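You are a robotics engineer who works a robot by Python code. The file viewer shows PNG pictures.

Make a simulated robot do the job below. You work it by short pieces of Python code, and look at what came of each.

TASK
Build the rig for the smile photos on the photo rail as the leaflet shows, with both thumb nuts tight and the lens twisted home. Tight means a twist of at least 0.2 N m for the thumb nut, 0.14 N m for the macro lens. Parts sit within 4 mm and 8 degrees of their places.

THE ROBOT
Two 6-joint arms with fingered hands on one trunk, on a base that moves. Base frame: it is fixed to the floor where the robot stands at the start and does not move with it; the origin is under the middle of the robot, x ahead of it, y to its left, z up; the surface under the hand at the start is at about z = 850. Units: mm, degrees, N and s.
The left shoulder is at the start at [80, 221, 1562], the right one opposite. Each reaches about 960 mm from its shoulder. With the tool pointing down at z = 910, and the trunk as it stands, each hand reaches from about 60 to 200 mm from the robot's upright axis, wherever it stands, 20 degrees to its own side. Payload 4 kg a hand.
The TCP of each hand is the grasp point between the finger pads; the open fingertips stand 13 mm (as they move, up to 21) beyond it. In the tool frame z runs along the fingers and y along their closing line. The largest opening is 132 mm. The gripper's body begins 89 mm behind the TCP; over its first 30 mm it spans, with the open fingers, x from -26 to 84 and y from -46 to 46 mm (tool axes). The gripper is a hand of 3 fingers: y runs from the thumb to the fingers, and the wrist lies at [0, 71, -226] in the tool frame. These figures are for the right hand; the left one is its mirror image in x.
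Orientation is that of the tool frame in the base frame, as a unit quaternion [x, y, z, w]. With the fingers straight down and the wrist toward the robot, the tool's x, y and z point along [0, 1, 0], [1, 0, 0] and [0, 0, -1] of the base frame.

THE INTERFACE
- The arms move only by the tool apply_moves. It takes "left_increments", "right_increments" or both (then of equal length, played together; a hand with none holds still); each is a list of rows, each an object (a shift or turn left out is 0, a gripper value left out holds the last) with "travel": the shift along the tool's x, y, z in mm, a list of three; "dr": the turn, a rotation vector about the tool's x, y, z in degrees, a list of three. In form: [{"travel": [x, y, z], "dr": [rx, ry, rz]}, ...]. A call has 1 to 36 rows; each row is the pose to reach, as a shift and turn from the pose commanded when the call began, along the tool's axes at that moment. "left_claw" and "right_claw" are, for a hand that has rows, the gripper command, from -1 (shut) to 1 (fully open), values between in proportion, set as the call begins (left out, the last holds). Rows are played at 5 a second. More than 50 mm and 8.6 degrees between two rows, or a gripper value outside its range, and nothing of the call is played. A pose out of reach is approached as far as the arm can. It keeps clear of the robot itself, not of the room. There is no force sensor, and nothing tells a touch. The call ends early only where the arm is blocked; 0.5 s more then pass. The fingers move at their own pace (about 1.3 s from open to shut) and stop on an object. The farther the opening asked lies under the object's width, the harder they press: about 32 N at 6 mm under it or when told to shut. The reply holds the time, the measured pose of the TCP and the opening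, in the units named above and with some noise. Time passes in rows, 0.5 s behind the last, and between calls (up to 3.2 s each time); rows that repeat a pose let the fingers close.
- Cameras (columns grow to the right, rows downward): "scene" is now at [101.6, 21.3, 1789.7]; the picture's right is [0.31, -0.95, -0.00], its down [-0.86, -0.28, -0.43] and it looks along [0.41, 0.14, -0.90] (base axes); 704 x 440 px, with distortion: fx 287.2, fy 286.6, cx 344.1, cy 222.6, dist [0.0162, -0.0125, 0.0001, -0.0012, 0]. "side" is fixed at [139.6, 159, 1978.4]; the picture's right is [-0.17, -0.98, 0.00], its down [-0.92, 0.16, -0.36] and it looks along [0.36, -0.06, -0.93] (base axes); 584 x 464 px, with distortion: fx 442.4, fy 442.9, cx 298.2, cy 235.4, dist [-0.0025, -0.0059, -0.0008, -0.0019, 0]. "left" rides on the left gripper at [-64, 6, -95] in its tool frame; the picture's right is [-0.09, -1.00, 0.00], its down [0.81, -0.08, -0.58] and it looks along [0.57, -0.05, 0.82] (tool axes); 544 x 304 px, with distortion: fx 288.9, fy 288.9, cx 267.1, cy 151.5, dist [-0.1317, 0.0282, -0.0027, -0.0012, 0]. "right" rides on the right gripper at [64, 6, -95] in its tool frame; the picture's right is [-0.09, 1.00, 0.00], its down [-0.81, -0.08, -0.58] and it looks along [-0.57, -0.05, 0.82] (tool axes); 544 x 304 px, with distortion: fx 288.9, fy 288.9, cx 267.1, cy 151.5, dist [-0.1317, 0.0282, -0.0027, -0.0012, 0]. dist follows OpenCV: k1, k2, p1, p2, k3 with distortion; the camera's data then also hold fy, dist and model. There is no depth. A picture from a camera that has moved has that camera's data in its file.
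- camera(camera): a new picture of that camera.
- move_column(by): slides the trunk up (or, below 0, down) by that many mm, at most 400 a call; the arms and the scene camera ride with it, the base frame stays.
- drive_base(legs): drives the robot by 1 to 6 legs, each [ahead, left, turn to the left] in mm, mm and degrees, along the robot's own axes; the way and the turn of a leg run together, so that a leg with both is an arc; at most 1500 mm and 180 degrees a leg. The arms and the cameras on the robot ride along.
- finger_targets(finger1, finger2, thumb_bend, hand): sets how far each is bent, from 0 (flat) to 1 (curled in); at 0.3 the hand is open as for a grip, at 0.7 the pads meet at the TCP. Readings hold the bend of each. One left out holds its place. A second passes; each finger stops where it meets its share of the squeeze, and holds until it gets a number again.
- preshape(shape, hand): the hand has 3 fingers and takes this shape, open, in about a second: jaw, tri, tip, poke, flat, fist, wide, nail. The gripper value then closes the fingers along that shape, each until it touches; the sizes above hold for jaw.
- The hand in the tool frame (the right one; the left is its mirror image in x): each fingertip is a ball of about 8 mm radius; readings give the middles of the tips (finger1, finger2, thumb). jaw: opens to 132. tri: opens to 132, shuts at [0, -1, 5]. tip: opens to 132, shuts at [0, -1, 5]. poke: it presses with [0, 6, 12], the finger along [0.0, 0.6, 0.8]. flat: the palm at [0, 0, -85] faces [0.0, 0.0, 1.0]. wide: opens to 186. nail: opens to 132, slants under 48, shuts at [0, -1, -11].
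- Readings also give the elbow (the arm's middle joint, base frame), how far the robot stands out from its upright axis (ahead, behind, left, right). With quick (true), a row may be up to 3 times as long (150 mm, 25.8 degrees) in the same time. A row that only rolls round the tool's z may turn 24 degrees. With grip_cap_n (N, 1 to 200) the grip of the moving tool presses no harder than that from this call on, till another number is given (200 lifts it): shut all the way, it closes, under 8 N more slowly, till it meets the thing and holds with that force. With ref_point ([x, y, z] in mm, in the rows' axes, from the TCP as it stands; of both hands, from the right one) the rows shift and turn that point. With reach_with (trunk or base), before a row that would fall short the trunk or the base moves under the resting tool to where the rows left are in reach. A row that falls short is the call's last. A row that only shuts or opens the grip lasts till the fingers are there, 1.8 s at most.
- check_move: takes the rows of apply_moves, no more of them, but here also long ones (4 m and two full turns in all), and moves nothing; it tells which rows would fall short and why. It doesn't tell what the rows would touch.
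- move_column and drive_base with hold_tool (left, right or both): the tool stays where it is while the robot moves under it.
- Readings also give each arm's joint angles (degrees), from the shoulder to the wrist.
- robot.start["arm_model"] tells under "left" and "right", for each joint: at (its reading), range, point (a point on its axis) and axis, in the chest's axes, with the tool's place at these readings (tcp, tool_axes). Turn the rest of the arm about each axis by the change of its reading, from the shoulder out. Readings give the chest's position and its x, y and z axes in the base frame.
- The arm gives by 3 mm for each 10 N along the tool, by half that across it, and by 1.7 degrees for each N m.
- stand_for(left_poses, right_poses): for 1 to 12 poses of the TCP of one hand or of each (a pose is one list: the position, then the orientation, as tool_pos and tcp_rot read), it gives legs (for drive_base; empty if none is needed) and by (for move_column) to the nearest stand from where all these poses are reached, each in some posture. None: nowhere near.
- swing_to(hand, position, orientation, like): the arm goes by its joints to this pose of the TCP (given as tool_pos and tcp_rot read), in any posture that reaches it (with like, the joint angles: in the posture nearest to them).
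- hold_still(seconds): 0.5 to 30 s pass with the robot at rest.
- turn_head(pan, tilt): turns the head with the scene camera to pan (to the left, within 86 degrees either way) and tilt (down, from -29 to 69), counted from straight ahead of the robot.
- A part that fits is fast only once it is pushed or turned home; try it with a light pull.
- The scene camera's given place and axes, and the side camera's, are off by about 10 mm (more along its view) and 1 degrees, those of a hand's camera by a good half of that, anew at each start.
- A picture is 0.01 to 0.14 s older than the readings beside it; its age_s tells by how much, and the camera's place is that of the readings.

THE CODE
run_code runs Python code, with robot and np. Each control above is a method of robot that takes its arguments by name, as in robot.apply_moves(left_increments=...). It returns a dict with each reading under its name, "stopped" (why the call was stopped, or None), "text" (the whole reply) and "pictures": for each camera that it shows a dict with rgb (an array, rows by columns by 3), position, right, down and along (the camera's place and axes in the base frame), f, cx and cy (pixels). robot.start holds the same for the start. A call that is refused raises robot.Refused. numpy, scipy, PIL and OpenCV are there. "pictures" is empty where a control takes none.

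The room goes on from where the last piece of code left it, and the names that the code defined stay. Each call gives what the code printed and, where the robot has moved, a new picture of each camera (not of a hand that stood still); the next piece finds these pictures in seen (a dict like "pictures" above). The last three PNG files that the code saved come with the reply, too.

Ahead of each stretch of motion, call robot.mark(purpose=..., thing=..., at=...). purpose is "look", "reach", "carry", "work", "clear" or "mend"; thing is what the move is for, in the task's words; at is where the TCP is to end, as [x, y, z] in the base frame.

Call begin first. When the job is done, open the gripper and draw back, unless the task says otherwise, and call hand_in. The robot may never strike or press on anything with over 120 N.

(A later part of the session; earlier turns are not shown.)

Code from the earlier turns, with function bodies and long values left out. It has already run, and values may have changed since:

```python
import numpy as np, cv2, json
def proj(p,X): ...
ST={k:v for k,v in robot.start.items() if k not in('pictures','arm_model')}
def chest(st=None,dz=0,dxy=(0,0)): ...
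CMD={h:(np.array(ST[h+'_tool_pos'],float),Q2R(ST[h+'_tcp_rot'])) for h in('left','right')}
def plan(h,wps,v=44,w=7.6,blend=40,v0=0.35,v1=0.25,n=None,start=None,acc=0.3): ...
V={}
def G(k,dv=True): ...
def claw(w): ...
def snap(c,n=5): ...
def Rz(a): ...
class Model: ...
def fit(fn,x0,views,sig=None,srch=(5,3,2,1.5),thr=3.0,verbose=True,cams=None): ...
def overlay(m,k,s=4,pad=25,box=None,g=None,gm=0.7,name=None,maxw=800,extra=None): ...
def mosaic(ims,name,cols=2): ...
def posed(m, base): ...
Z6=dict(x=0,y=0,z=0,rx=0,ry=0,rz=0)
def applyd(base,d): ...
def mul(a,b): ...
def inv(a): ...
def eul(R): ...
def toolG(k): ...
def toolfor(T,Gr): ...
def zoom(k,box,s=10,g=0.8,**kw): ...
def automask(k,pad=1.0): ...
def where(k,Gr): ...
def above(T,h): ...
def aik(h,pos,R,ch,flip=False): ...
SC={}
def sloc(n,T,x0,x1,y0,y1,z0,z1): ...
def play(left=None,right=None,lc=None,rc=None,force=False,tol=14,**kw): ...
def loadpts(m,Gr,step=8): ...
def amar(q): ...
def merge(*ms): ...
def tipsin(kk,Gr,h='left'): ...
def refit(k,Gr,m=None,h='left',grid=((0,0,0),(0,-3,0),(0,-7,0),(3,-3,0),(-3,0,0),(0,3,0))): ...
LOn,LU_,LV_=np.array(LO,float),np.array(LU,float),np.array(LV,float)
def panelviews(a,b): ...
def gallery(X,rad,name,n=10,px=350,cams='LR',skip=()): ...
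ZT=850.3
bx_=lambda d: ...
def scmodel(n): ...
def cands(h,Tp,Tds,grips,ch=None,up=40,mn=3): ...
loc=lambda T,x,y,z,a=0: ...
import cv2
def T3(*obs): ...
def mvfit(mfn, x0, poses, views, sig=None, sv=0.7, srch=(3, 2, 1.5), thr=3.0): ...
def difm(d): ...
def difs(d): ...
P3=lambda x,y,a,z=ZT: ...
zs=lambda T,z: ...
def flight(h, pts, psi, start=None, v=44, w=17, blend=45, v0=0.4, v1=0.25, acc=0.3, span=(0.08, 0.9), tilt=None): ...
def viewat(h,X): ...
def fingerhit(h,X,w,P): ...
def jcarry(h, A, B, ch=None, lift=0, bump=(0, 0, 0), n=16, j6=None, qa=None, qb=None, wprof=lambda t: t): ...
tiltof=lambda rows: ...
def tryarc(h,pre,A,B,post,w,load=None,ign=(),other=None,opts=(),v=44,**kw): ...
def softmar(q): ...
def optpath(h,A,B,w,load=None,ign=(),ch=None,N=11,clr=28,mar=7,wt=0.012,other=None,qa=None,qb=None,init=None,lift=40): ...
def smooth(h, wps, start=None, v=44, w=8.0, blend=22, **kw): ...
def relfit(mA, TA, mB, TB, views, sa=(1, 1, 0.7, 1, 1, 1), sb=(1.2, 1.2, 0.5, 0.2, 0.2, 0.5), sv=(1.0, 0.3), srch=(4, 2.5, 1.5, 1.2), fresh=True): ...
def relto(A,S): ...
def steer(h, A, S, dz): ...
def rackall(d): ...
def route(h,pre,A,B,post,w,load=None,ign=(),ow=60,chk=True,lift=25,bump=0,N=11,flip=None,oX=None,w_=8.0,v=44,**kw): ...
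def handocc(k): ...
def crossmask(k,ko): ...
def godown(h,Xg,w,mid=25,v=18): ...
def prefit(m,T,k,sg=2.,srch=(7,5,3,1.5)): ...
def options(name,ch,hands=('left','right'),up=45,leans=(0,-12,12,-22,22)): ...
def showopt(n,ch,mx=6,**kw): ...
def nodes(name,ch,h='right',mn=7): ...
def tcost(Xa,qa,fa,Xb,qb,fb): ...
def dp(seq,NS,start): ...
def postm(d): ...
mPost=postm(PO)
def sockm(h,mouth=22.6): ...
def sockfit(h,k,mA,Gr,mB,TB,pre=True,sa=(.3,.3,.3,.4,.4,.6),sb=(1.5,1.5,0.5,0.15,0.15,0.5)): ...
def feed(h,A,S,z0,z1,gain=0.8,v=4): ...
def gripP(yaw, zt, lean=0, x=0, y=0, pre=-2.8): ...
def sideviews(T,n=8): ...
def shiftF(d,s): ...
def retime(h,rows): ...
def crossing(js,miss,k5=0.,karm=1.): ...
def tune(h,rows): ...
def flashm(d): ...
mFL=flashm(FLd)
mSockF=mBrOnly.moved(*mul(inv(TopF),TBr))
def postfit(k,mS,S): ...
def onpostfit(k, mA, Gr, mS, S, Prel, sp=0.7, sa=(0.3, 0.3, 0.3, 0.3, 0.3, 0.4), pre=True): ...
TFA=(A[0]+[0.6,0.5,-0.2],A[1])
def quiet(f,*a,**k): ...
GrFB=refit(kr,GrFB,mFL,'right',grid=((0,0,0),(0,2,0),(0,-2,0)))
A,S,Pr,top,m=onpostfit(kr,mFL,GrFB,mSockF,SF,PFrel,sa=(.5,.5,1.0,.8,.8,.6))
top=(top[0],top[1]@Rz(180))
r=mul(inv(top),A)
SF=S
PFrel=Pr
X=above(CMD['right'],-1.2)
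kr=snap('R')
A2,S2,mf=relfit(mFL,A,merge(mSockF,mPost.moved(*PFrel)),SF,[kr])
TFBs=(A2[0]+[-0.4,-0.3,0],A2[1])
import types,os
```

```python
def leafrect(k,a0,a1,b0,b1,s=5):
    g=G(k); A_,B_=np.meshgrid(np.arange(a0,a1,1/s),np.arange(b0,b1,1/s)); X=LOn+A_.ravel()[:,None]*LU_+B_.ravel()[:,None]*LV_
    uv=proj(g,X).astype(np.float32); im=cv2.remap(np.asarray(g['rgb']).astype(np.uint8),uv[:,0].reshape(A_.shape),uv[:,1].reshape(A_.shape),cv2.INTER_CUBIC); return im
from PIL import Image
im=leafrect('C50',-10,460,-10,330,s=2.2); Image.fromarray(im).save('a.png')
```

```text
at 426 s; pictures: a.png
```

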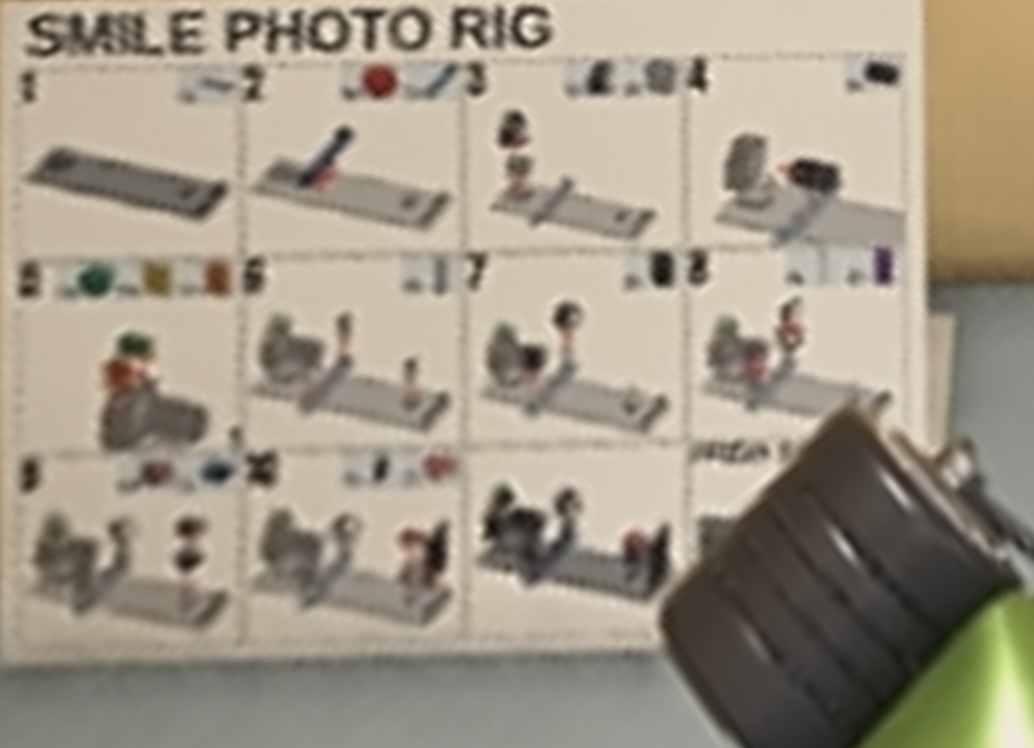

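```python
ims=[]
for a,b in[(352,150),(50,240),(150,240),(250,240),(352,240)]:
    pv=panelviews(a,b); print(a,b,pv)
    for s_,k,v in pv[:2]:
        im=leafrect(k,a-55,a+55,b-50,b+50,s=4.2).copy(); cv2.putText(im,k,(5,410),0,0.6,(255,0,0),2); ims.append(im)
Image.fromarray(np.vstack([np.hstack(ims[0:2]),np.hstack(ims[2:4])])).save('a.png')
Image.fromarray(np.vstack([np.hstack(ims[4:6]),np.hstack(ims[6:8])])).save('b.png')
Image.fromarray(np.hstack(ims[8:10])).save('c.png')
```

```text
352 150 [(np.float64(1.6877246147654448), 'L1', np.float64(1.0)), (np.float64(1.095756024101174), 'L0', np.float64(1.0)), (np.float64(0.5643834739407585), 'R81', np.float64(1.0))]
50 240 [(np.float64(1.684311566435871), 'L3', np.float64(1.0)), (np.float64(0.8010734851463834), 'L21', np.float64(1.0)), (np.float64(0.8009827523728801), 'L22', np.float64(1.0))]
150 240 [(np.float64(1.7940581631051142), 'L3', np.float64(1.0)), (np.float64(0.7569785239565029), 'L21', np.float64(1.0)), (np.float64(0.7569193065586323), 'L22', np.float64(1.0))]
250 240 [(np.float64(1.8109249413459672), 'L4', np.float64(1.0)), (np.float64(1.5915841486908922), 'L3', np.float64(1.0)), (np.float64(0.8146122546388783), 'L65', np.float64(1.0))]
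352 240 [(np.float64(1.829745838684875), 'L4', np.float64(1.0)), (np.float64(1.036393023796446), 'R135', np.float64(1.0)), (np.float64(1.0131568312273735), 'R134', np.float64(1.0))]
at 426 s; pictures: a.png, b.png, c.png
```

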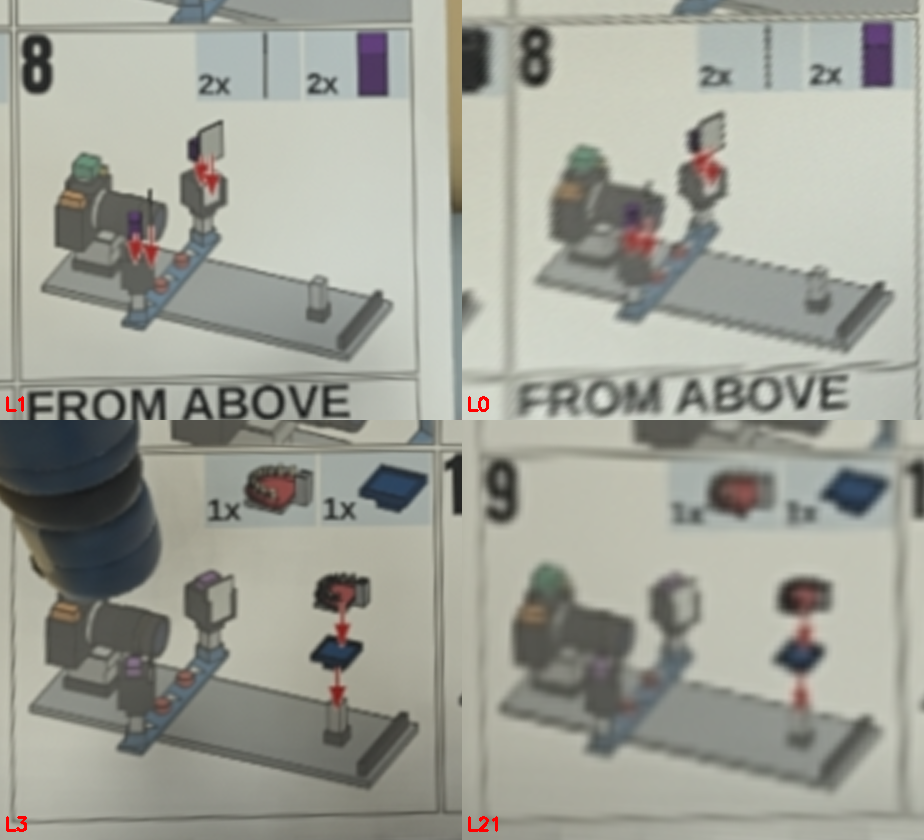

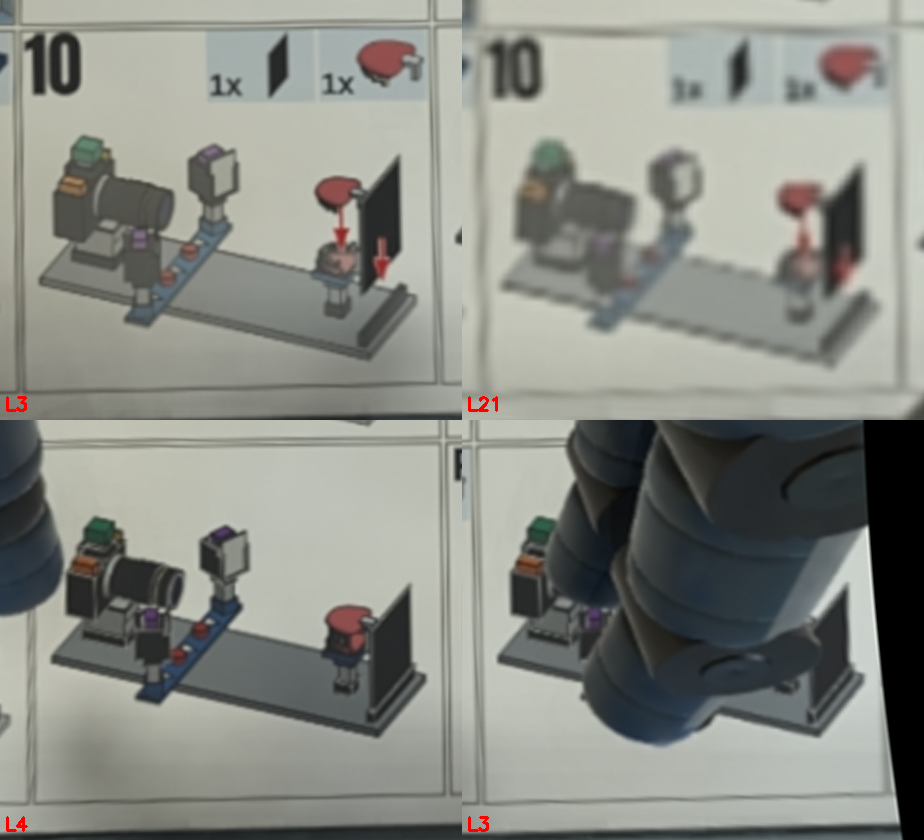

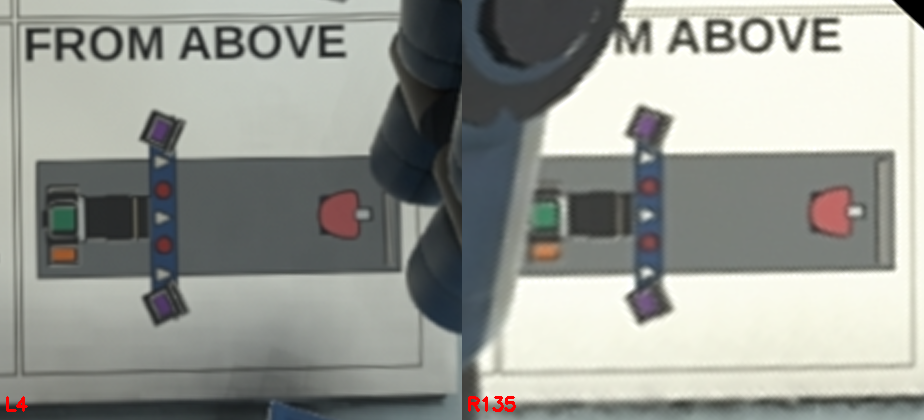

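```python
gallery((674,-54.6,868),45,'a.png',n=10,px=260)
gallery((595.8,-294.8,868),45,'b.png',n=10,px=260)
```

```text
[('R68', 222), ('R79', 244), ('R120', 292), ('R1', 380), ('L72', 538), ('L32', 629), ('L47', 732)]
[('R4', 159), ('R3', 192), ('R0', 243), ('R2', 271), ('R5', 295), ('L72', 654), ('L32', 790), ('L45', 885)]
at 426 s; pictures: a.png, b.png
```

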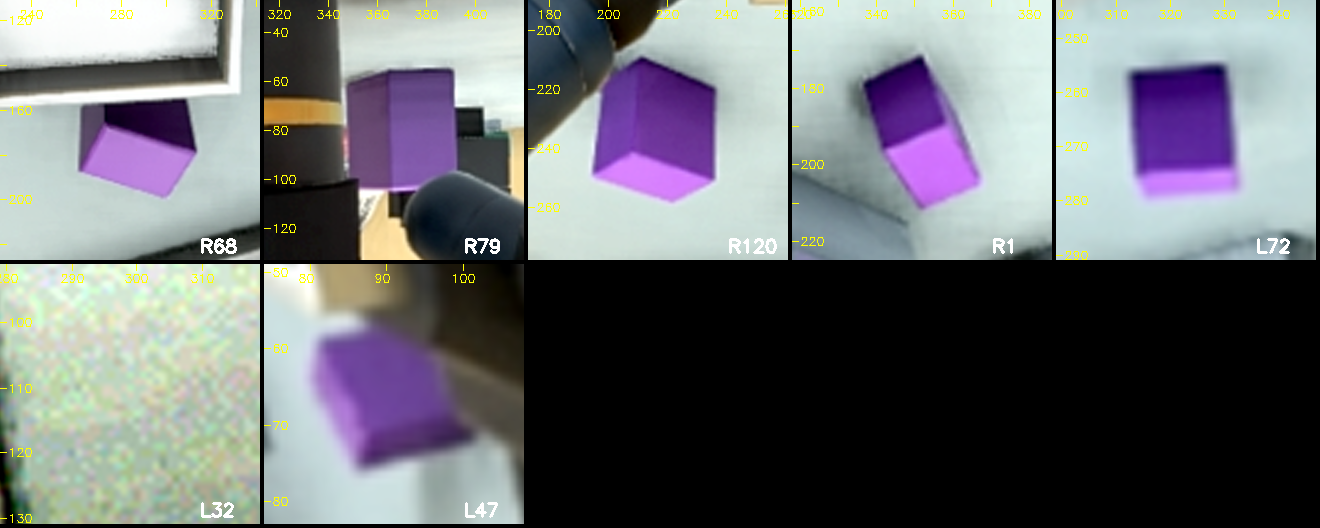

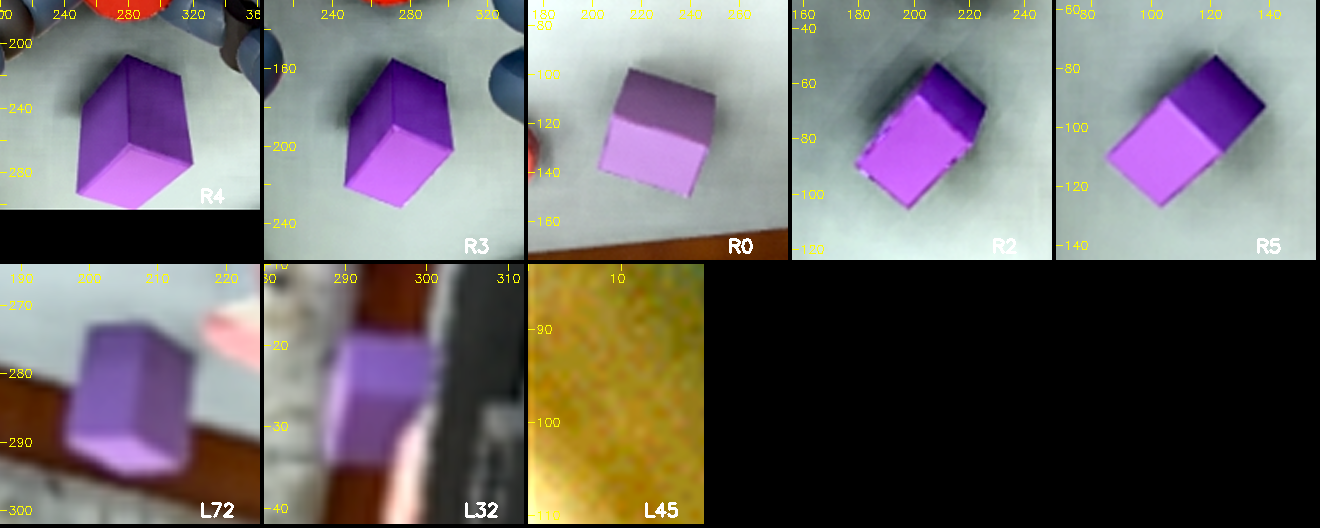

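```python
mPB=Model().box((0,0),31.5,21.3,0,35.4)
TP1=P3(674,-54.6,62,ZT); TP2=P3(595.8,-294.8,-24.4,ZT)
def pocket(TF,v): return mul(TF,(np.array([-4,0,69.5]),Rz(90 if v==0 else -90)))
ch=chest()
for ln in(0,6,12):
  Gt=gripP(90,31,ln,pre=-2.0)
  for v in(0,1):
    Xp=mul(TP1,Gt); Xd=mul(above(pocket(TFA,v),-23.5),Gt)
    print(ln,v,[ (None if q is None else (q.round().astype(int).tolist(),round(amar(q)))) for q in(aik('right',*Xp,ch),aik('right',*Xd,ch),aik('right',*above(Xd,50),ch))])
  Gt=gripP(270,31,ln,pre=-2.0)
  for v in(0,1):
    Xp=mul(TP2,Gt); Xd=mul(above(pocket(TFBs,v),-23.5),Gt)
    print('  P2',ln,v,[ (None if q is None else (q.round().astype(int).tolist(),round(amar(q)))) for q in(aik('right',*Xp,ch),aik('right',*above(Xp,45),ch),aik('right',*Xd,ch),aik('right',*above(Xd,50),ch))])
```

```text
0 0 [([19, 2, 87, -26, -60, -134], 25), ([-52, -7, 117, -37, -130, -68], -15), ([-52, -5, 123, -43, -137, -75], -22)]
0 1 [([19, 2, 87, -26, -60, -134], 25), ([-31, -18, 126, 36, -92, 117], 21), ([-31, -15, 133, 36, -99, 122], 14)]
  P2 0 0 [([67, 7, 81, 37, -96, 79], 19), ([67, 6, 90, 38, -102, 84], 13), ([-11, 8, 100, 24, -78, 141], 31), ([-11, 10, 106, 24, -85, 145], 27)]
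  P2 0 1 [([67, 7, 81, 37, -96, 79], 19), ([67, 6, 90, 38, -102, 84], 13), ([-20, 23, 78, -26, -133, -44], -18), ([-20, 25, 84, -29, -139, -49], -24)]
6 0 [([22, 0, 89, -21, -56, -136], 23), ([-55, -10, 120, -39, -128, -62], -13), ([-55, -8, 126, -44, -134, -70], -19)]
6 1 [([22, 0, 89, -21, -56, -136], 23), ([-29, -14, 123, 38, -97, 120], 18), ([-29, -12, 130, 39, -104, 126], 11)]
  P2 6 0 [([66, 11, 76, 37, -99, 82], 16), ([66, 10, 85, 38, -106, 87], 9), ([-8, 10, 97, 29, -81, 142], 30), ([-8, 12, 103, 29, -88, 146], 26)]
  P2 6 1 [([66, 11, 76, 37, -99, 82], 16), ([66, 10, 85, 38, -106, 87], 9), ([-22, 21, 81, -29, -131, -41], -16), ([-22, 23, 87, -33, -138, -46], -23)]
12 0 [([25, -2, 91, -15, -51, -138], 20), ([-58, -13, 121, -41, -125, -57], -10), ([-58, -11, 128, -45, -131, -64], -16)]
12 1 [([25, -2, 91, -15, -51, -138], 20), ([-28, -11, 119, 41, -102, 123], 13), ([-28, -8, 126, 43, -109, 129], 6)]
  P2 12 0 [([66, 15, 70, 36, -102, 85], 13), ([66, 14, 79, 37, -108, 90], 7), ([-6, 12, 93, 34, -84, 143], 29), ([-6, 14, 99, 33, -91, 147], 24)]
  P2 12 1 [([66, 15, 70, 36, -102, 85], 13), ([66, 14, 79, 37, -108, 90], 7), ([-24, 20, 83, -33, -130, -38], -15), ([-24, 21, 89, -37, -136, -44], -21)]
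at 426 s; pictures: none, as the robot has not moved
```

```python
GP1=gripP(90,31,4,pre=-2.2); XP1=mul(TP1,GP1)
C0=CMD['right']
rows=route('right',[above(C0,18)],above(C0,38),above(XP1,62),[above(XP1,48)],62,ow=64,lift=10,N=7)
print(robot.hold_still.__doc__ if False else '', ST['right_opening'] if 'right_opening' in ST else [k for k in ST])
```

```text
right 12 rows, min margin 23 at 9, max dq 6, end [  21.    0.   97.  -21.  -65. -139.]
  tilt 7 [[562, 244, 989], [585, 178, 1028], [630, 67, 988], [668, -37, 954]]
  right clear: flashB 4 (tip@0), ARM 217 (fore/flange@0)
   (None, '')
 ['stopped', 'text', 'time_s', 'left_tool_pos', 'left_tcp_rot', 'left_gripper_width', 'left_shape', 'left_bend', 'left_fingertips', 'left_joint angles', 'left_elbow', 'right_tool_pos', 'right_tcp_rot', 'right_gripper_width', 'right_shape', 'right_bend', 'right_fingertips', 'right_joint angles', 'right_elbow', 'trunk travel left (down, up)', 'robot x, y, heading', 'stands out', 'chest position', 'chest axes', 'head pan, tilt', "left joints allow a turn about the tool's z of", "right joints allow a turn about the tool's z of", 'left hand out of reach, approached as far as the arm can', 'right hand out of reach, approached as far as the arm can']
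at 426 s; pictures: scene, side
```

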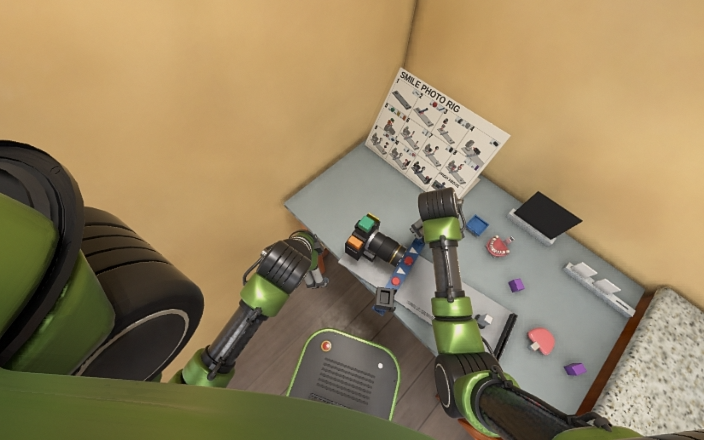

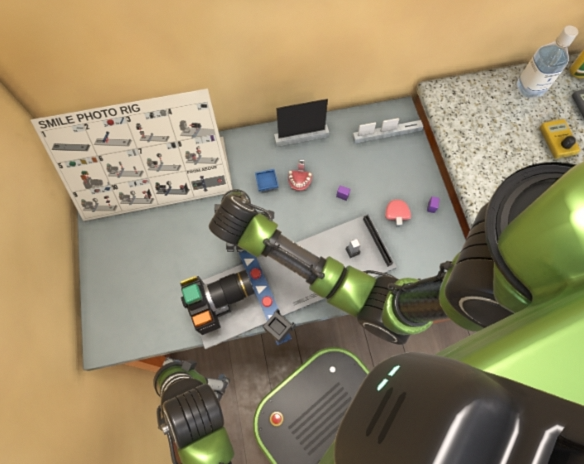

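```python
kr=snap('R'); print(ST['right_gripper_width'])
if ST['right_gripper_width']>57:
    robot.mark(purpose='reach',thing='flash battery',at=[float(v) for v in XP1[0]])
    play(right=rows)
    kr=snap('R'); automask(kr,0.3)
    dd=fit(posed(mPB,TP1),Z6,[kr],sig=dict(x=4,y=4,z=1,rx=.2,ry=.2,rz=4),srch=(8,5,3,1.5)); TP1=applyd(TP1,dd); print(TP1[0],eul(TP1[1]))
    overlay(mPB.moved(*TP1),kr,s=5,name='o1.png')
```

```text
R139 tool [562.83 245.23 975.28] -cmd [ 0.98  1.57 -0.77] [-0.2   0.01 -0.29]
49.6
at 426 s; pictures: none, as the robot has not moved
```

```python
r_=robot.camera(camera='right'); print({k:v for k,v in r_.items() if k not in('pictures',)})
Image.fromarray(np.hstack([np.asarray(V['R138']['rgb']).astype(np.uint8),np.asarray(r_['pictures']['right']['rgb']).astype(np.uint8)])).save('a.png')
```

```text
{'stopped': None, 'text': 'taken', 'taken': ''}
at 426 s; pictures: a.png
```

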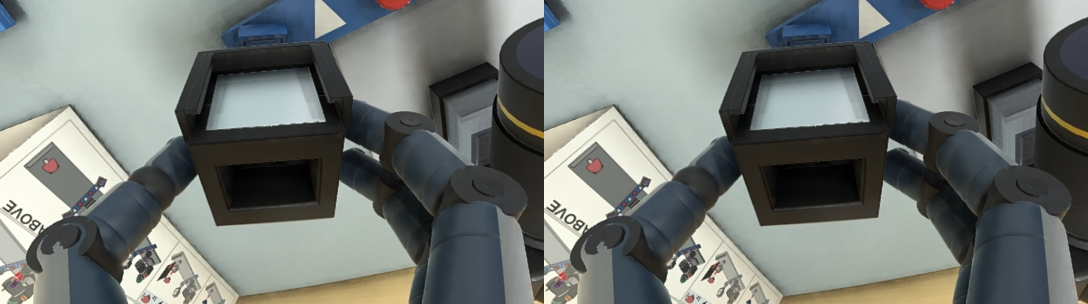

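```python
robot.mark(purpose='reach',thing='flash battery',at=[float(v) for v in XP1[0]])
play(right=[CMD['right']]+rows,rc=claw(62))
kr=snap('R'); automask(kr,0.3)
dd=fit(posed(mPB,TP1),Z6,[kr],sig=dict(x=4,y=4,z=1,rx=.2,ry=.2,rz=4),srch=(8,5,3,1.5)); TP1=applyd(TP1,dd); print(TP1[0],eul(TP1[1]))
overlay(mPB.moved(*TP1),kr,s=5,name='o1.png')
```

```text
t 429.6
 right pos [673.7 -54.1 931.6] err [-0.31  0.86 -2.19] rot err [-0.    0.14 -0.01] psi 152.1 w 61.2 q [  22.   -0.   98.  -21.  -66. -139.]
R140 tool [673.28 -53.26 931.39] -cmd [-0.73  1.7  -2.4 ] [-0.06  0.23 -0.02]
x=0.02(0.20) y=-2.26(0.28) z=1.39(0.72) rx=-0.11(0.18) ry=0.07(0.19) rz=-3.63(0.51) | n {'R140': (82, 92)} med 0.32
[674.02 -56.86 851.69] [58.37  0.13  0.01]
at 430 s; pictures: scene, right, side, o1.png
```

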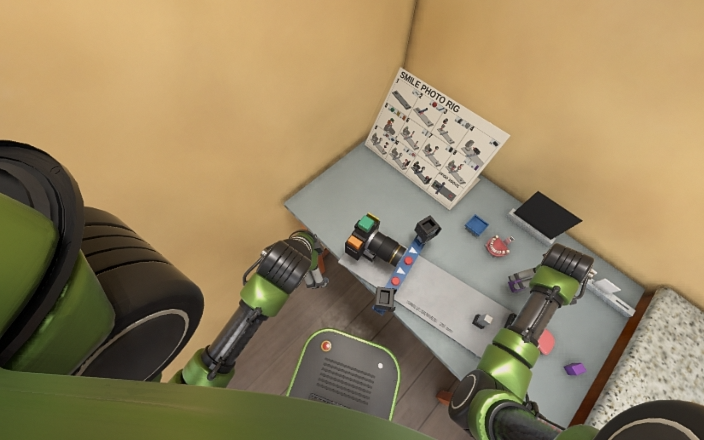

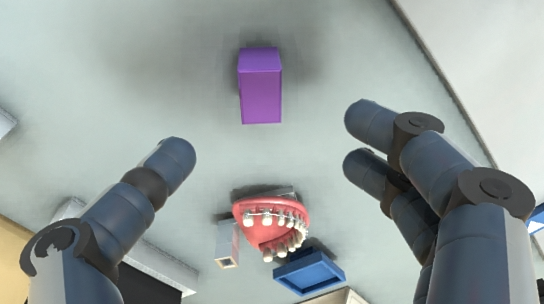

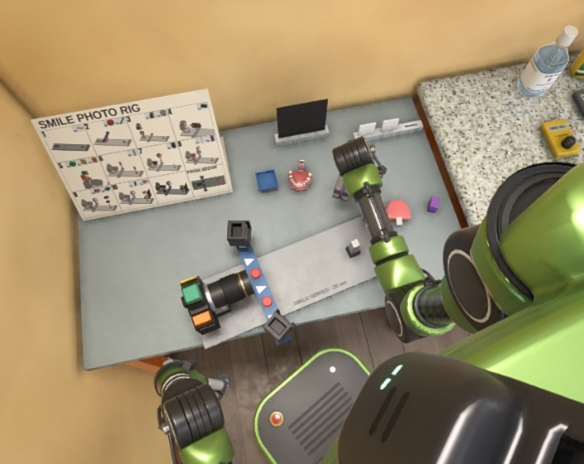

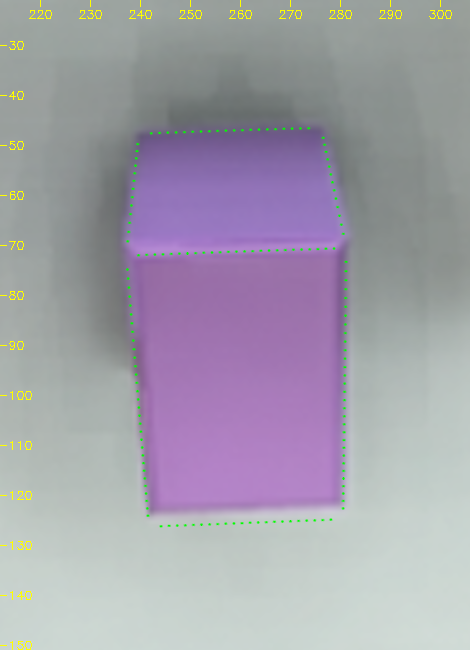

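```python
def pbm(d):
    l,w,h,c=d['l'],d['w'],d['h'],d['c']
    m=Model().box((0,0),l,w,0,h-c,top=False); m.rect((0,0),l,w,h-c); m.rect((0,0),l-2*c,w-2*c,h); m.occ.append((np.array([0,0,h/2]),np.eye(3),np.array([l/2-c,w/2-c,h/2]))); return m
TP1=(np.r_[TP1[0][:2],ZT+0.5],Rz(eul(TP1[1])[0]))
Xg=mul(TP1,GP1); Xg=(Xg[0]-0.6*(toolG(kr)[0]-CMD['right'][0]),Xg[1])
godown('right',Xg,40,mid=22)
kr0=kr; kr=snap('R'); automask(kr,0.3)
dd=fit(posed(mPB,TP1),Z6,[kr],sig=dict(x=3,y=3,z=1,rx=.2,ry=.2,rz=2),srch=(6,4,2,1.5)); T_=applyd(TP1,dd); print(T_[0],eul(T_[1]))
print(tipsin(kr,mul(inv(toolG(kr)),T_),'right'))
overlay(mPB.moved(*T_),kr,s=5,name='o1.png')
```

```text
t 430.9
 right pos [673.  -56.7 888.3] err [-1.44  1.53  0.58] rot err [ 0.32  0.19 -0.08] psi 148.5 w 40.7 q [  22.    0.   90.  -24.  -60. -132.]
R141 tool [673.29 -56.46 887.94] -cmd [-1.14  1.77  0.21] [ 0.29  0.21 -0.06]
x=-0.37(0.17) y=0.20(0.22) z=1.60(0.41) rx=-0.10(0.17) ry=0.06(0.18) rz=-0.09(0.34) | n {'R141': (111, 128)} med 0.18
[673.65 -56.65 852.4 ] [58.28  0.12  0.  ]
[[-12.8  29.   30.6]
 [ 12.4  27.7  33.4]
 [  0.6 -27.6  30.4]]
at 431 s; pictures: scene, right, side, o1.png
```

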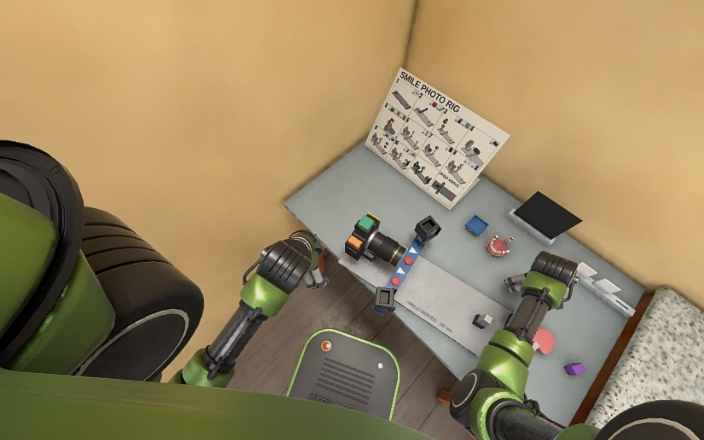

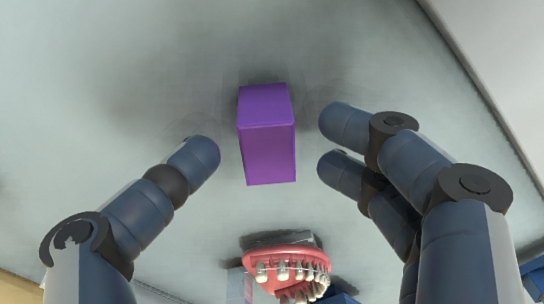

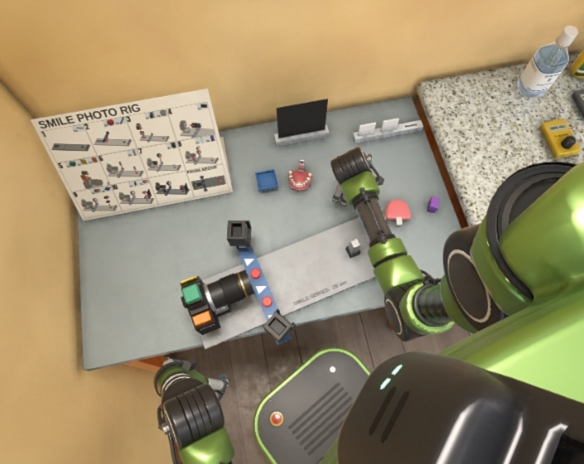

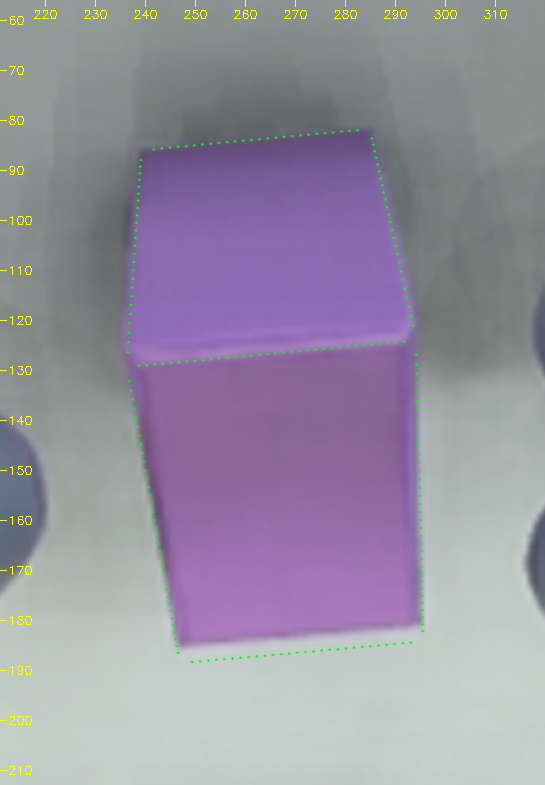

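```python
def pbm(d):
    l,w,h,c,cz=d['l'],d['w'],d['h'],d['c'],d['cz']
    m=Model().box((0,0),l,w,0,h-cz,top=False); m.rect((0,0),l,w,h-cz); m.rect((0,0),l-2*c,w-2*c,h); m.occ.append((np.array([0,0,h/2]),np.eye(3),np.array([l/2-c,w/2-c,h/2]))); return m
vs={'R141':'p','R140':'p','R120':'p','R4':'q','R3':'q','R5':'q','R0':'q'}
PBd,ps,mf=mvfit(pbm,dict(l=31.3,w=21.3,h=36,c=1.,cz=1.3),{'p':dict(x=673.8,y=-56.5,a=58.3),'q':dict(x=595.8,y=-294.8,a=-24.4)},vs,sig=dict(l=1,w=1,h=1.5,c=.5,cz=.5),sv=1.0,srch=(4,2.5,1.5,1.0))
mosaic([overlay(mf(k),k,s=4,pad=8) for k in('R141','R140','R4','R3')],'a.png',4)
```

```text
l=31.20(0.16) w=22.05(0.10) h=34.97(0.19) c=0.20(0.06) cz=0.56(0.14) px=674.04(0.67) py=-56.28(0.60) pa=58.23(0.22) qx=595.81(0.57) qy=-294.78(0.52) qa=-24.60(0.27) | n {'R141': (185, 186), 'R140': (156, 157), 'R120': (68, 70), 'R4': (160, 165), 'R3': (141, 141), 'R5': (79, 79), 'R0': (101, 106)} med 0.23
at 431 s; pictures: a.png
```

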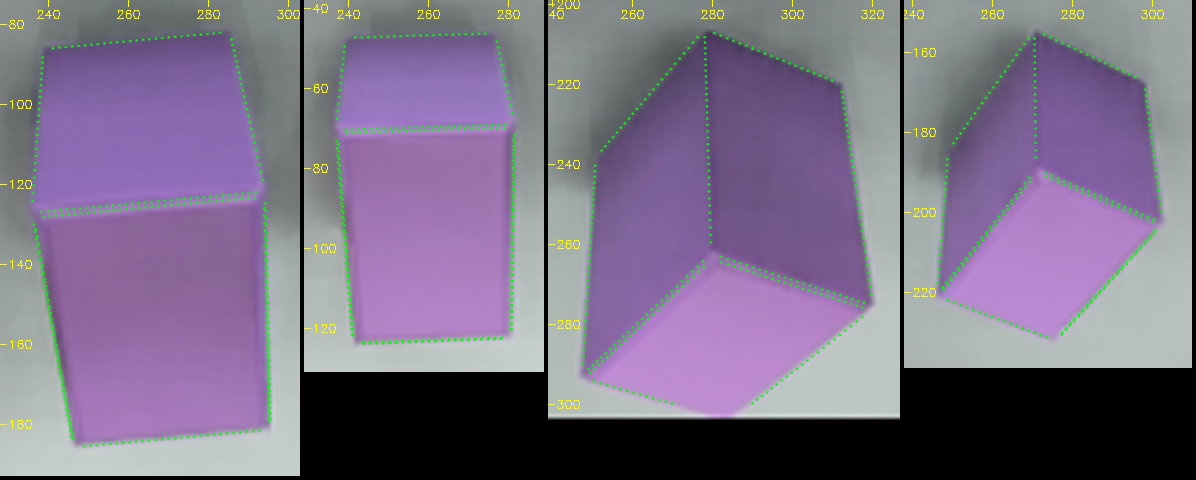

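```python
def pbm(d):
    l,w,h,c,zb=d['l'],d['w'],d['h'],d['c'],d['zb']
    m=Model().box((0,0),l,w,zb,h-c); m.rect((0,0),l-2*c,w-2*c,h); m.occ.append((np.array([0,0,h/2]),np.eye(3),np.array([l/2-c,w/2-c,h/2]))); return m
PBd,ps,mf=mvfit(pbm,dict(l=32,w=22,h=35.6,c=1.,zb=0.5),{'p':dict(x=674,y=-56.3,a=58.3),'q':dict(x=595.8,y=-294.8,a=-24.5)},vs,sig=dict(l=1,w=1,h=1.5,c=.03,zb=.5),sv=1.0,srch=(2.5,1.5,1.0,0.8))
mosaic([overlay(mf(k),k,s=6,pad=8) for k in('R141','R4')],'a.png',4)
```

```text
l=31.89(0.15) w=21.92(0.10) h=35.57(0.36) c=1.00(0.03) zb=0.54(0.41) px=673.92(0.69) py=-56.28(0.60) pa=58.15(0.24) qx=596.17(0.60) qy=-294.73(0.52) qa=-24.34(0.27) | n {'R141': (182, 201), 'R140': (149, 154), 'R120': (56, 71), 'R4': (177, 178), 'R3': (132, 152), 'R5': (82, 83), 'R0': (87, 101)} med 0.15
at 431 s; pictures: a.png
```

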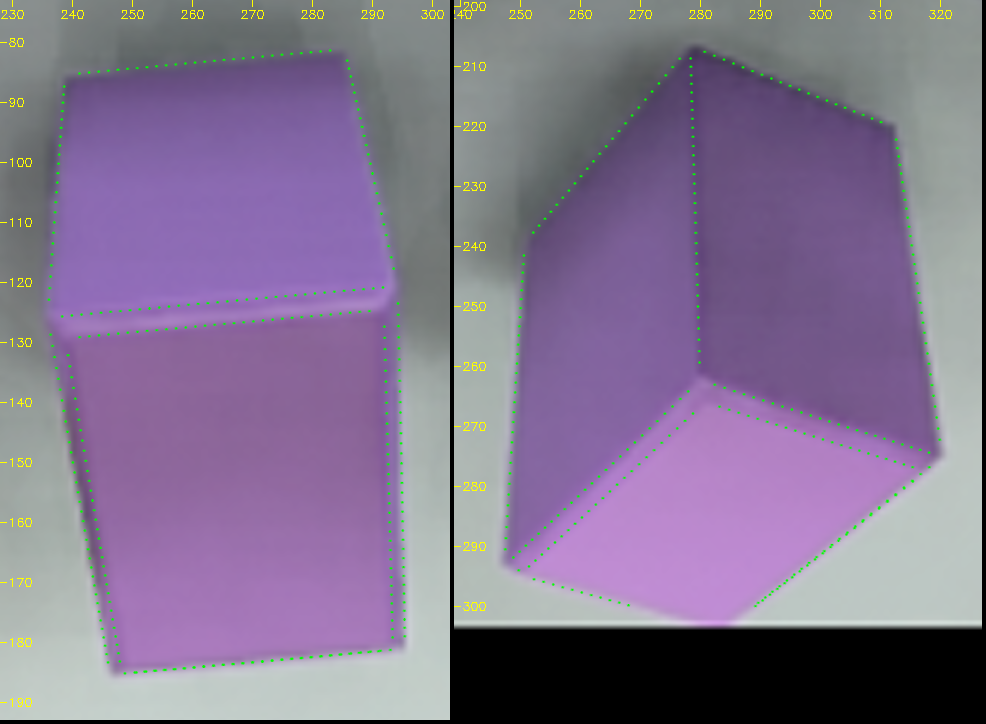

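```python
mPB=pbm(dict(l=32,w=22,h=35.8,c=1.,zb=0.8))
TP1=P3(673.92,-56.28,58.15,ZT); TP2=P3(596.17,-294.73,-24.34,ZT)
dd=fit(posed(mPB,TP1),Z6,[kr],sig=dict(x=2,y=2,z=1.5,rx=.2,ry=.2,rz=1),srch=(2.5,1.5,1)); T_=applyd(TP1,dd); print(T_[0],eul(T_[1]))
tp=tipsin(kr,mul(inv(toolG(kr)),T_),'right'); print(tp)
c=(tp[:2].mean(0)+tp[2])/2; sh=T_[1]@np.array([-c[0]*0.6,-c[1]*0.7,30.6-c[2]]); print(sh)
X=(CMD['right'][0]+sh,CMD['right'][1])
play(right=[X,X],rc=-1,grip_cap_n=17)
kr=snap('R')
GrP=refit(kr,mul(inv(toolG(kr)),T_),mPB,'right',grid=((0,0,0),(3,0,0),(-3,0,0),(0,2,0),(0,-2,0)))
where(kr,GrP); print(tipsin(kr,GrP,'right'))
overlay(mPB.moved(*mul(toolG(kr),GrP)),kr,s=5,name='o1.png')
```

```text
x=0.16(0.15) y=0.32(0.19) z=-0.20(0.25) rx=0.09(0.16) ry=-0.04(0.17) rz=0.01(0.28) | n {'R141': (189, 201)} med 0.13
[674.08 -55.96 850.1 ] [58.16 -0.09  0.01]
[[-13.5  29.   33. ]
 [ 11.6  27.7  35.6]
 [ -0.1 -27.6  32.7]]
[ 0.39  0.13 -2.9 ]
t 431.8
 right pos [673.6 -57.8 885. ] err [-1.23  0.3   0.17] rot err [0.32 0.19 0.02] psi 148.6 w 18.1 q [  22.    0.   89.  -24.  -59. -132.]
R142 tool [673.92 -56.59 884.86] -cmd [-0.91  1.51  0.04] [0.28 0.14 0.03]
score 0.86
x=-0.00(0.23) y=-0.01(0.22) z=0.02(0.25) rx=0.01(0.29) ry=-0.02(0.35) rz=0.01(0.38) | n {'R142h': (150, 150)} med 0.17
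  part [674.39 -56.44 850.52] [56.08 -0.25  0.22]
[[-13.3  18.   29.1]
 [ 11.4  18.5  29.9]
 [  1.  -18.3  29.7]]
at 432 s; pictures: scene, right, side, o1.png
```

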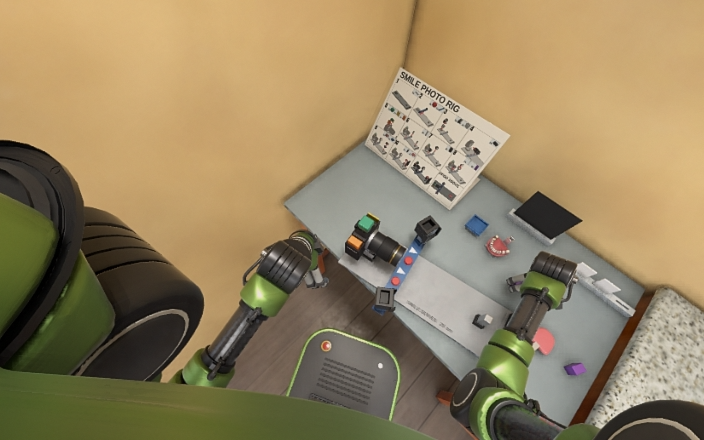

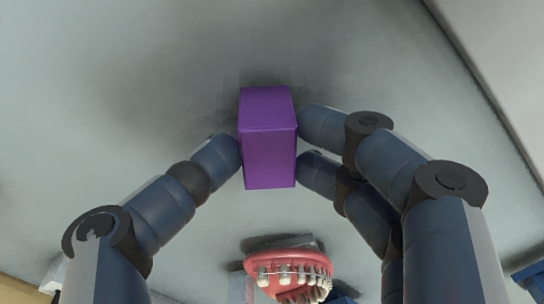

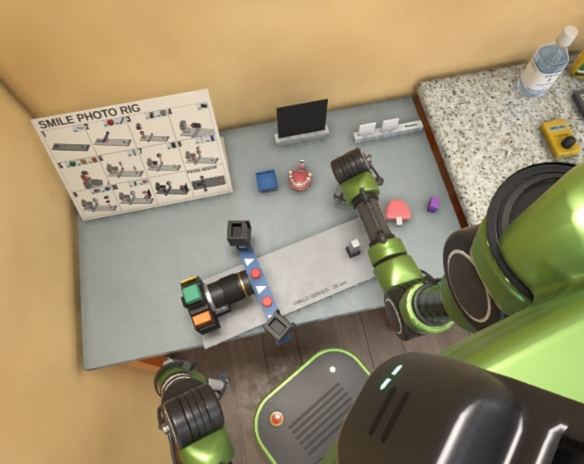

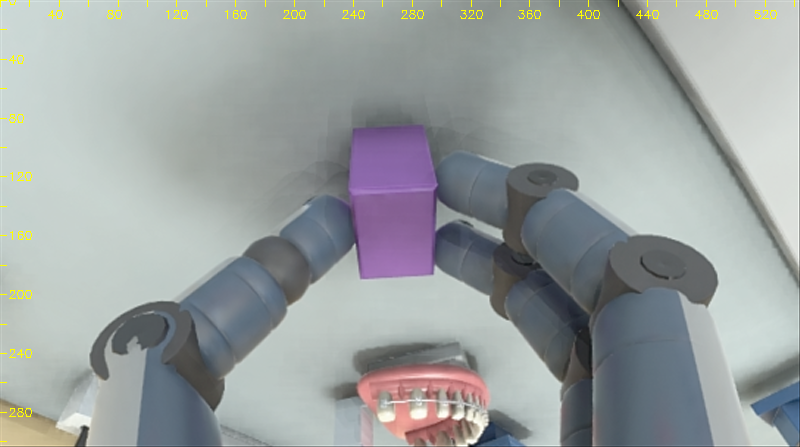

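```python
SC.pop('P1',None)
PkN=pocket(TFA,1); PkN=(PkN[0],Rz(eul(PkN[1])[0]))
XB=toolfor(above(PkN,12),GrP); C0=CMD['right']; ld=loadpts(mPB,GrP)
rows=route('right',[above(C0,14)],above(C0,35),above(XB,16),[XB],20,load=ld,ow=64,lift=45,N=13)
print(len(rows), aik('right',*XB,chest()).round())
```

```text
right 30 rows, min margin 7 at 25, max dq 12, end [ -30.  -13.  128.   38. -102.  121.]
  tilt 32 [[675, -58, 898], [646, -40, 927], [603, -12, 937], [560, 17, 948], [516, 44, 957], [470, 65, 962], [428, 86, 978], [391, 109, 1007], [358, 134, 1047], [324, 170, 1057]]
  right clear: flashA 13 (load@29), table 13 (load@0), postM 27 (fing@11), ARM 91 (fing/fing@29)
   (None, '')
30 [ -30.  -13.  128.   38. -102.  121.]
at 432 s; pictures: scene, side
```

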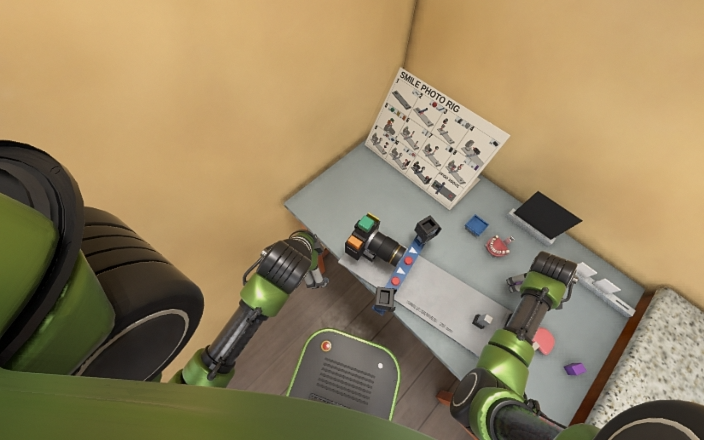

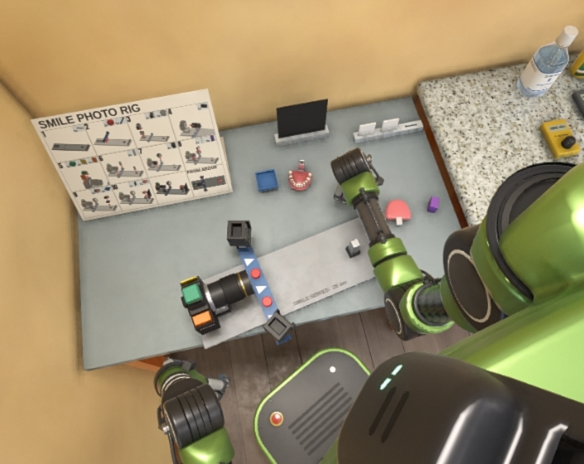

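```python
robot.mark(purpose='carry',thing='flash battery',at=[float(v) for v in toolfor(above(PkN,-18),GrP)[0]])
play(right=rows)
kr=snap('R')
GrP=refit(kr,GrP,mPB,'right',grid=((0,0,0),(3,0,0),(-3,0,0),(0,3,0),(0,-3,0)))
A,B,mf=sockfit('right',kr,mPB,GrP,mFL,TFA,sb=(1.5,1.5,1.0,0.5,0.5,0.8))
S=pocket(B,1); r=mul(inv(S),A); print('A',A[0],eul(A[1]),'B',B[0],eul(B[1]),'rel',r[0],eul(r[1])); print(tipsin(kr,GrP,'right'))
overlay(mf(kr),kr,s=4,name='o1.png')
```

```text
t 438.3
 right pos [ 317.   180.  1039.3] err [-0.27  1.56  0.72] rot err [0.06 0.06 0.04] psi -47.3 w 18.7 q [ -31.  -14.  129.   38. -102.  122.]
R143 tool [ 316.16  179.74 1038.99] -cmd [-1.11  1.3   0.4 ] [ 0.11 -0.01  0.15]
score 0.92
x=-0.00(0.22) y=-0.00(0.23) z=-0.01(0.24) rx=0.01(0.35) ry=0.01(0.32) rz=0.01(0.44) | n {'R143h': (136, 136)} med 0.13
ax=-0.00(0.15) bx=0.23(0.20) ay=-0.00(0.15) by=0.11(0.28) az=0.00(0.18) bz=0.14(0.43) arx=-0.00(0.23) brx=0.07(0.23) ary=-0.00(0.22) bry=-0.24(0.21) arz=-0.01(0.32) brz=-0.07(0.20) | n {'R143': (371, 387)} med 0.18
A [ 315.97  180.6  1005.86] [-139.34    0.14   -1.23] B [319.28 177.14 923.36] [-50.06   0.26   0.58] rel [-0.52 -1.16 12.97] [ 0.72 -0.45 -0.98]
[[-12.1  16.9  27.5]
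 [ 12.   16.5  29.7]
 [  1.1 -16.8  28.6]]
at 438 s; pictures: scene, right, side, o1.png
```

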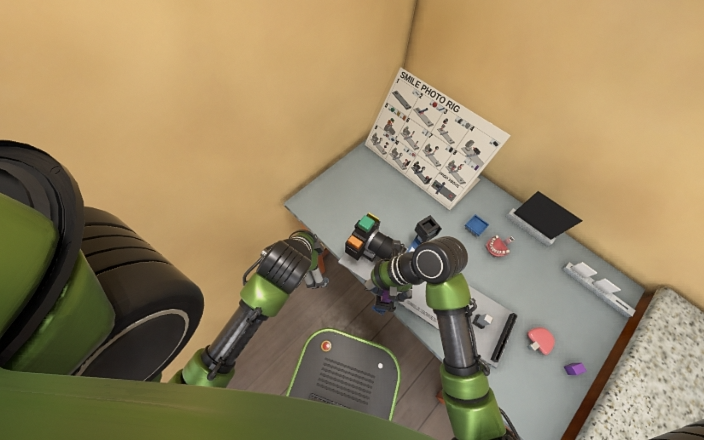

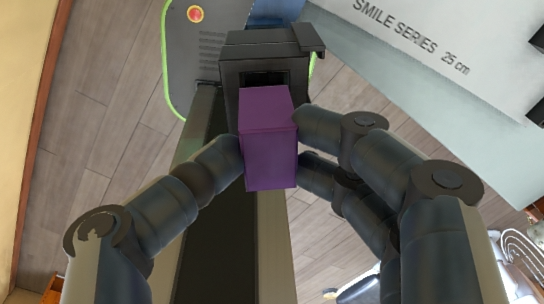

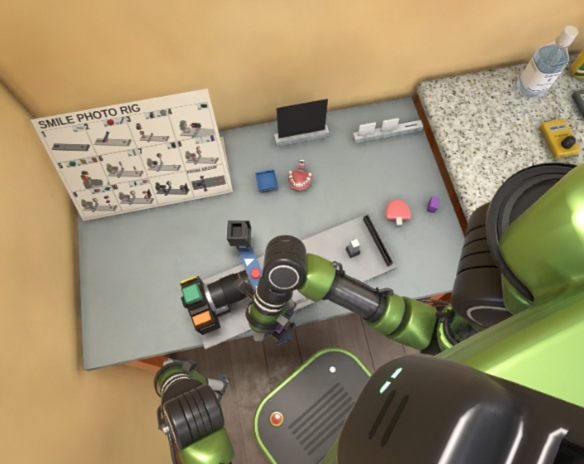

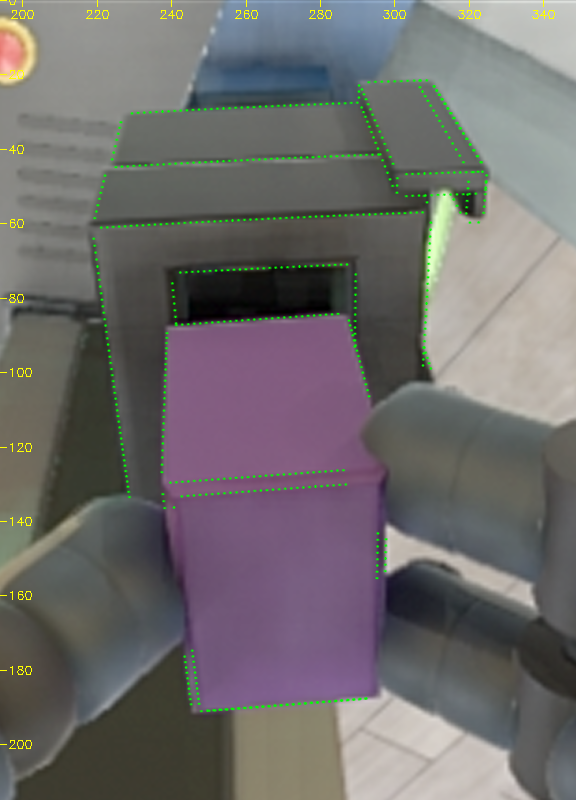

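```python
TFA=B; S2=loc(S,r[0][0]*0.15,r[0][1]*0.15-0.15,0)
X=steer('right',A,S2,2.5)
play(right=plan('right',[above(X,3),X],v=7,blend=3,v0=0.6,v1=0.5))
kr=snap('R')
A,B,mf=sockfit('right',kr,mPB,GrP,mFL,TFA,sb=(1.5,1.5,1.0,0.4,0.4,0.6))
S=pocket(B,1); r=mul(inv(S),A); print('A',A[0],eul(A[1]),'B',B[0],eul(B[1]),'rel',r[0],eul(r[1]))
overlay(mf(kr),kr,s=7,box=(210,40,330,140),name='o1.png')
Image.fromarray(zoom(kr,(210,40,330,140),7,g=0.55)).save('a.png')
```

```text
t 439.6
 right pos [ 317.   178.9 1028.6] err [0.05 1.   0.46] rot err [ 0.12 -0.25 -0.04] psi -48.2 w 18.7 q [ -32.  -14.  128.   36. -100.  122.]
R144 tool [ 316.36  179.18 1028.51] -cmd [-0.59  1.29  0.37] [ 0.05 -0.2  -0.09]
ax=-0.05(0.15) bx=-0.07(0.18) ay=-0.02(0.15) by=-0.22(0.26) az=-0.02(0.18) bz=-0.21(0.37) arx=-0.01(0.23) brx=-0.15(0.21) ary=0.04(0.21) bry=0.01(0.19) arz=-0.05(0.31) brz=-0.06(0.20) | n {'R144': (374, 394)} med 0.20
A [316.8  179.72 995.35] [-140.35    0.66   -0.13] B [319.27 176.76 922.8 ] [-50.26   0.16   0.44] rel [-0.55 -0.05  3.04] [-0.09  0.22  0.03]
at 440 s; pictures: scene, right, side, o1.png, a.png
```

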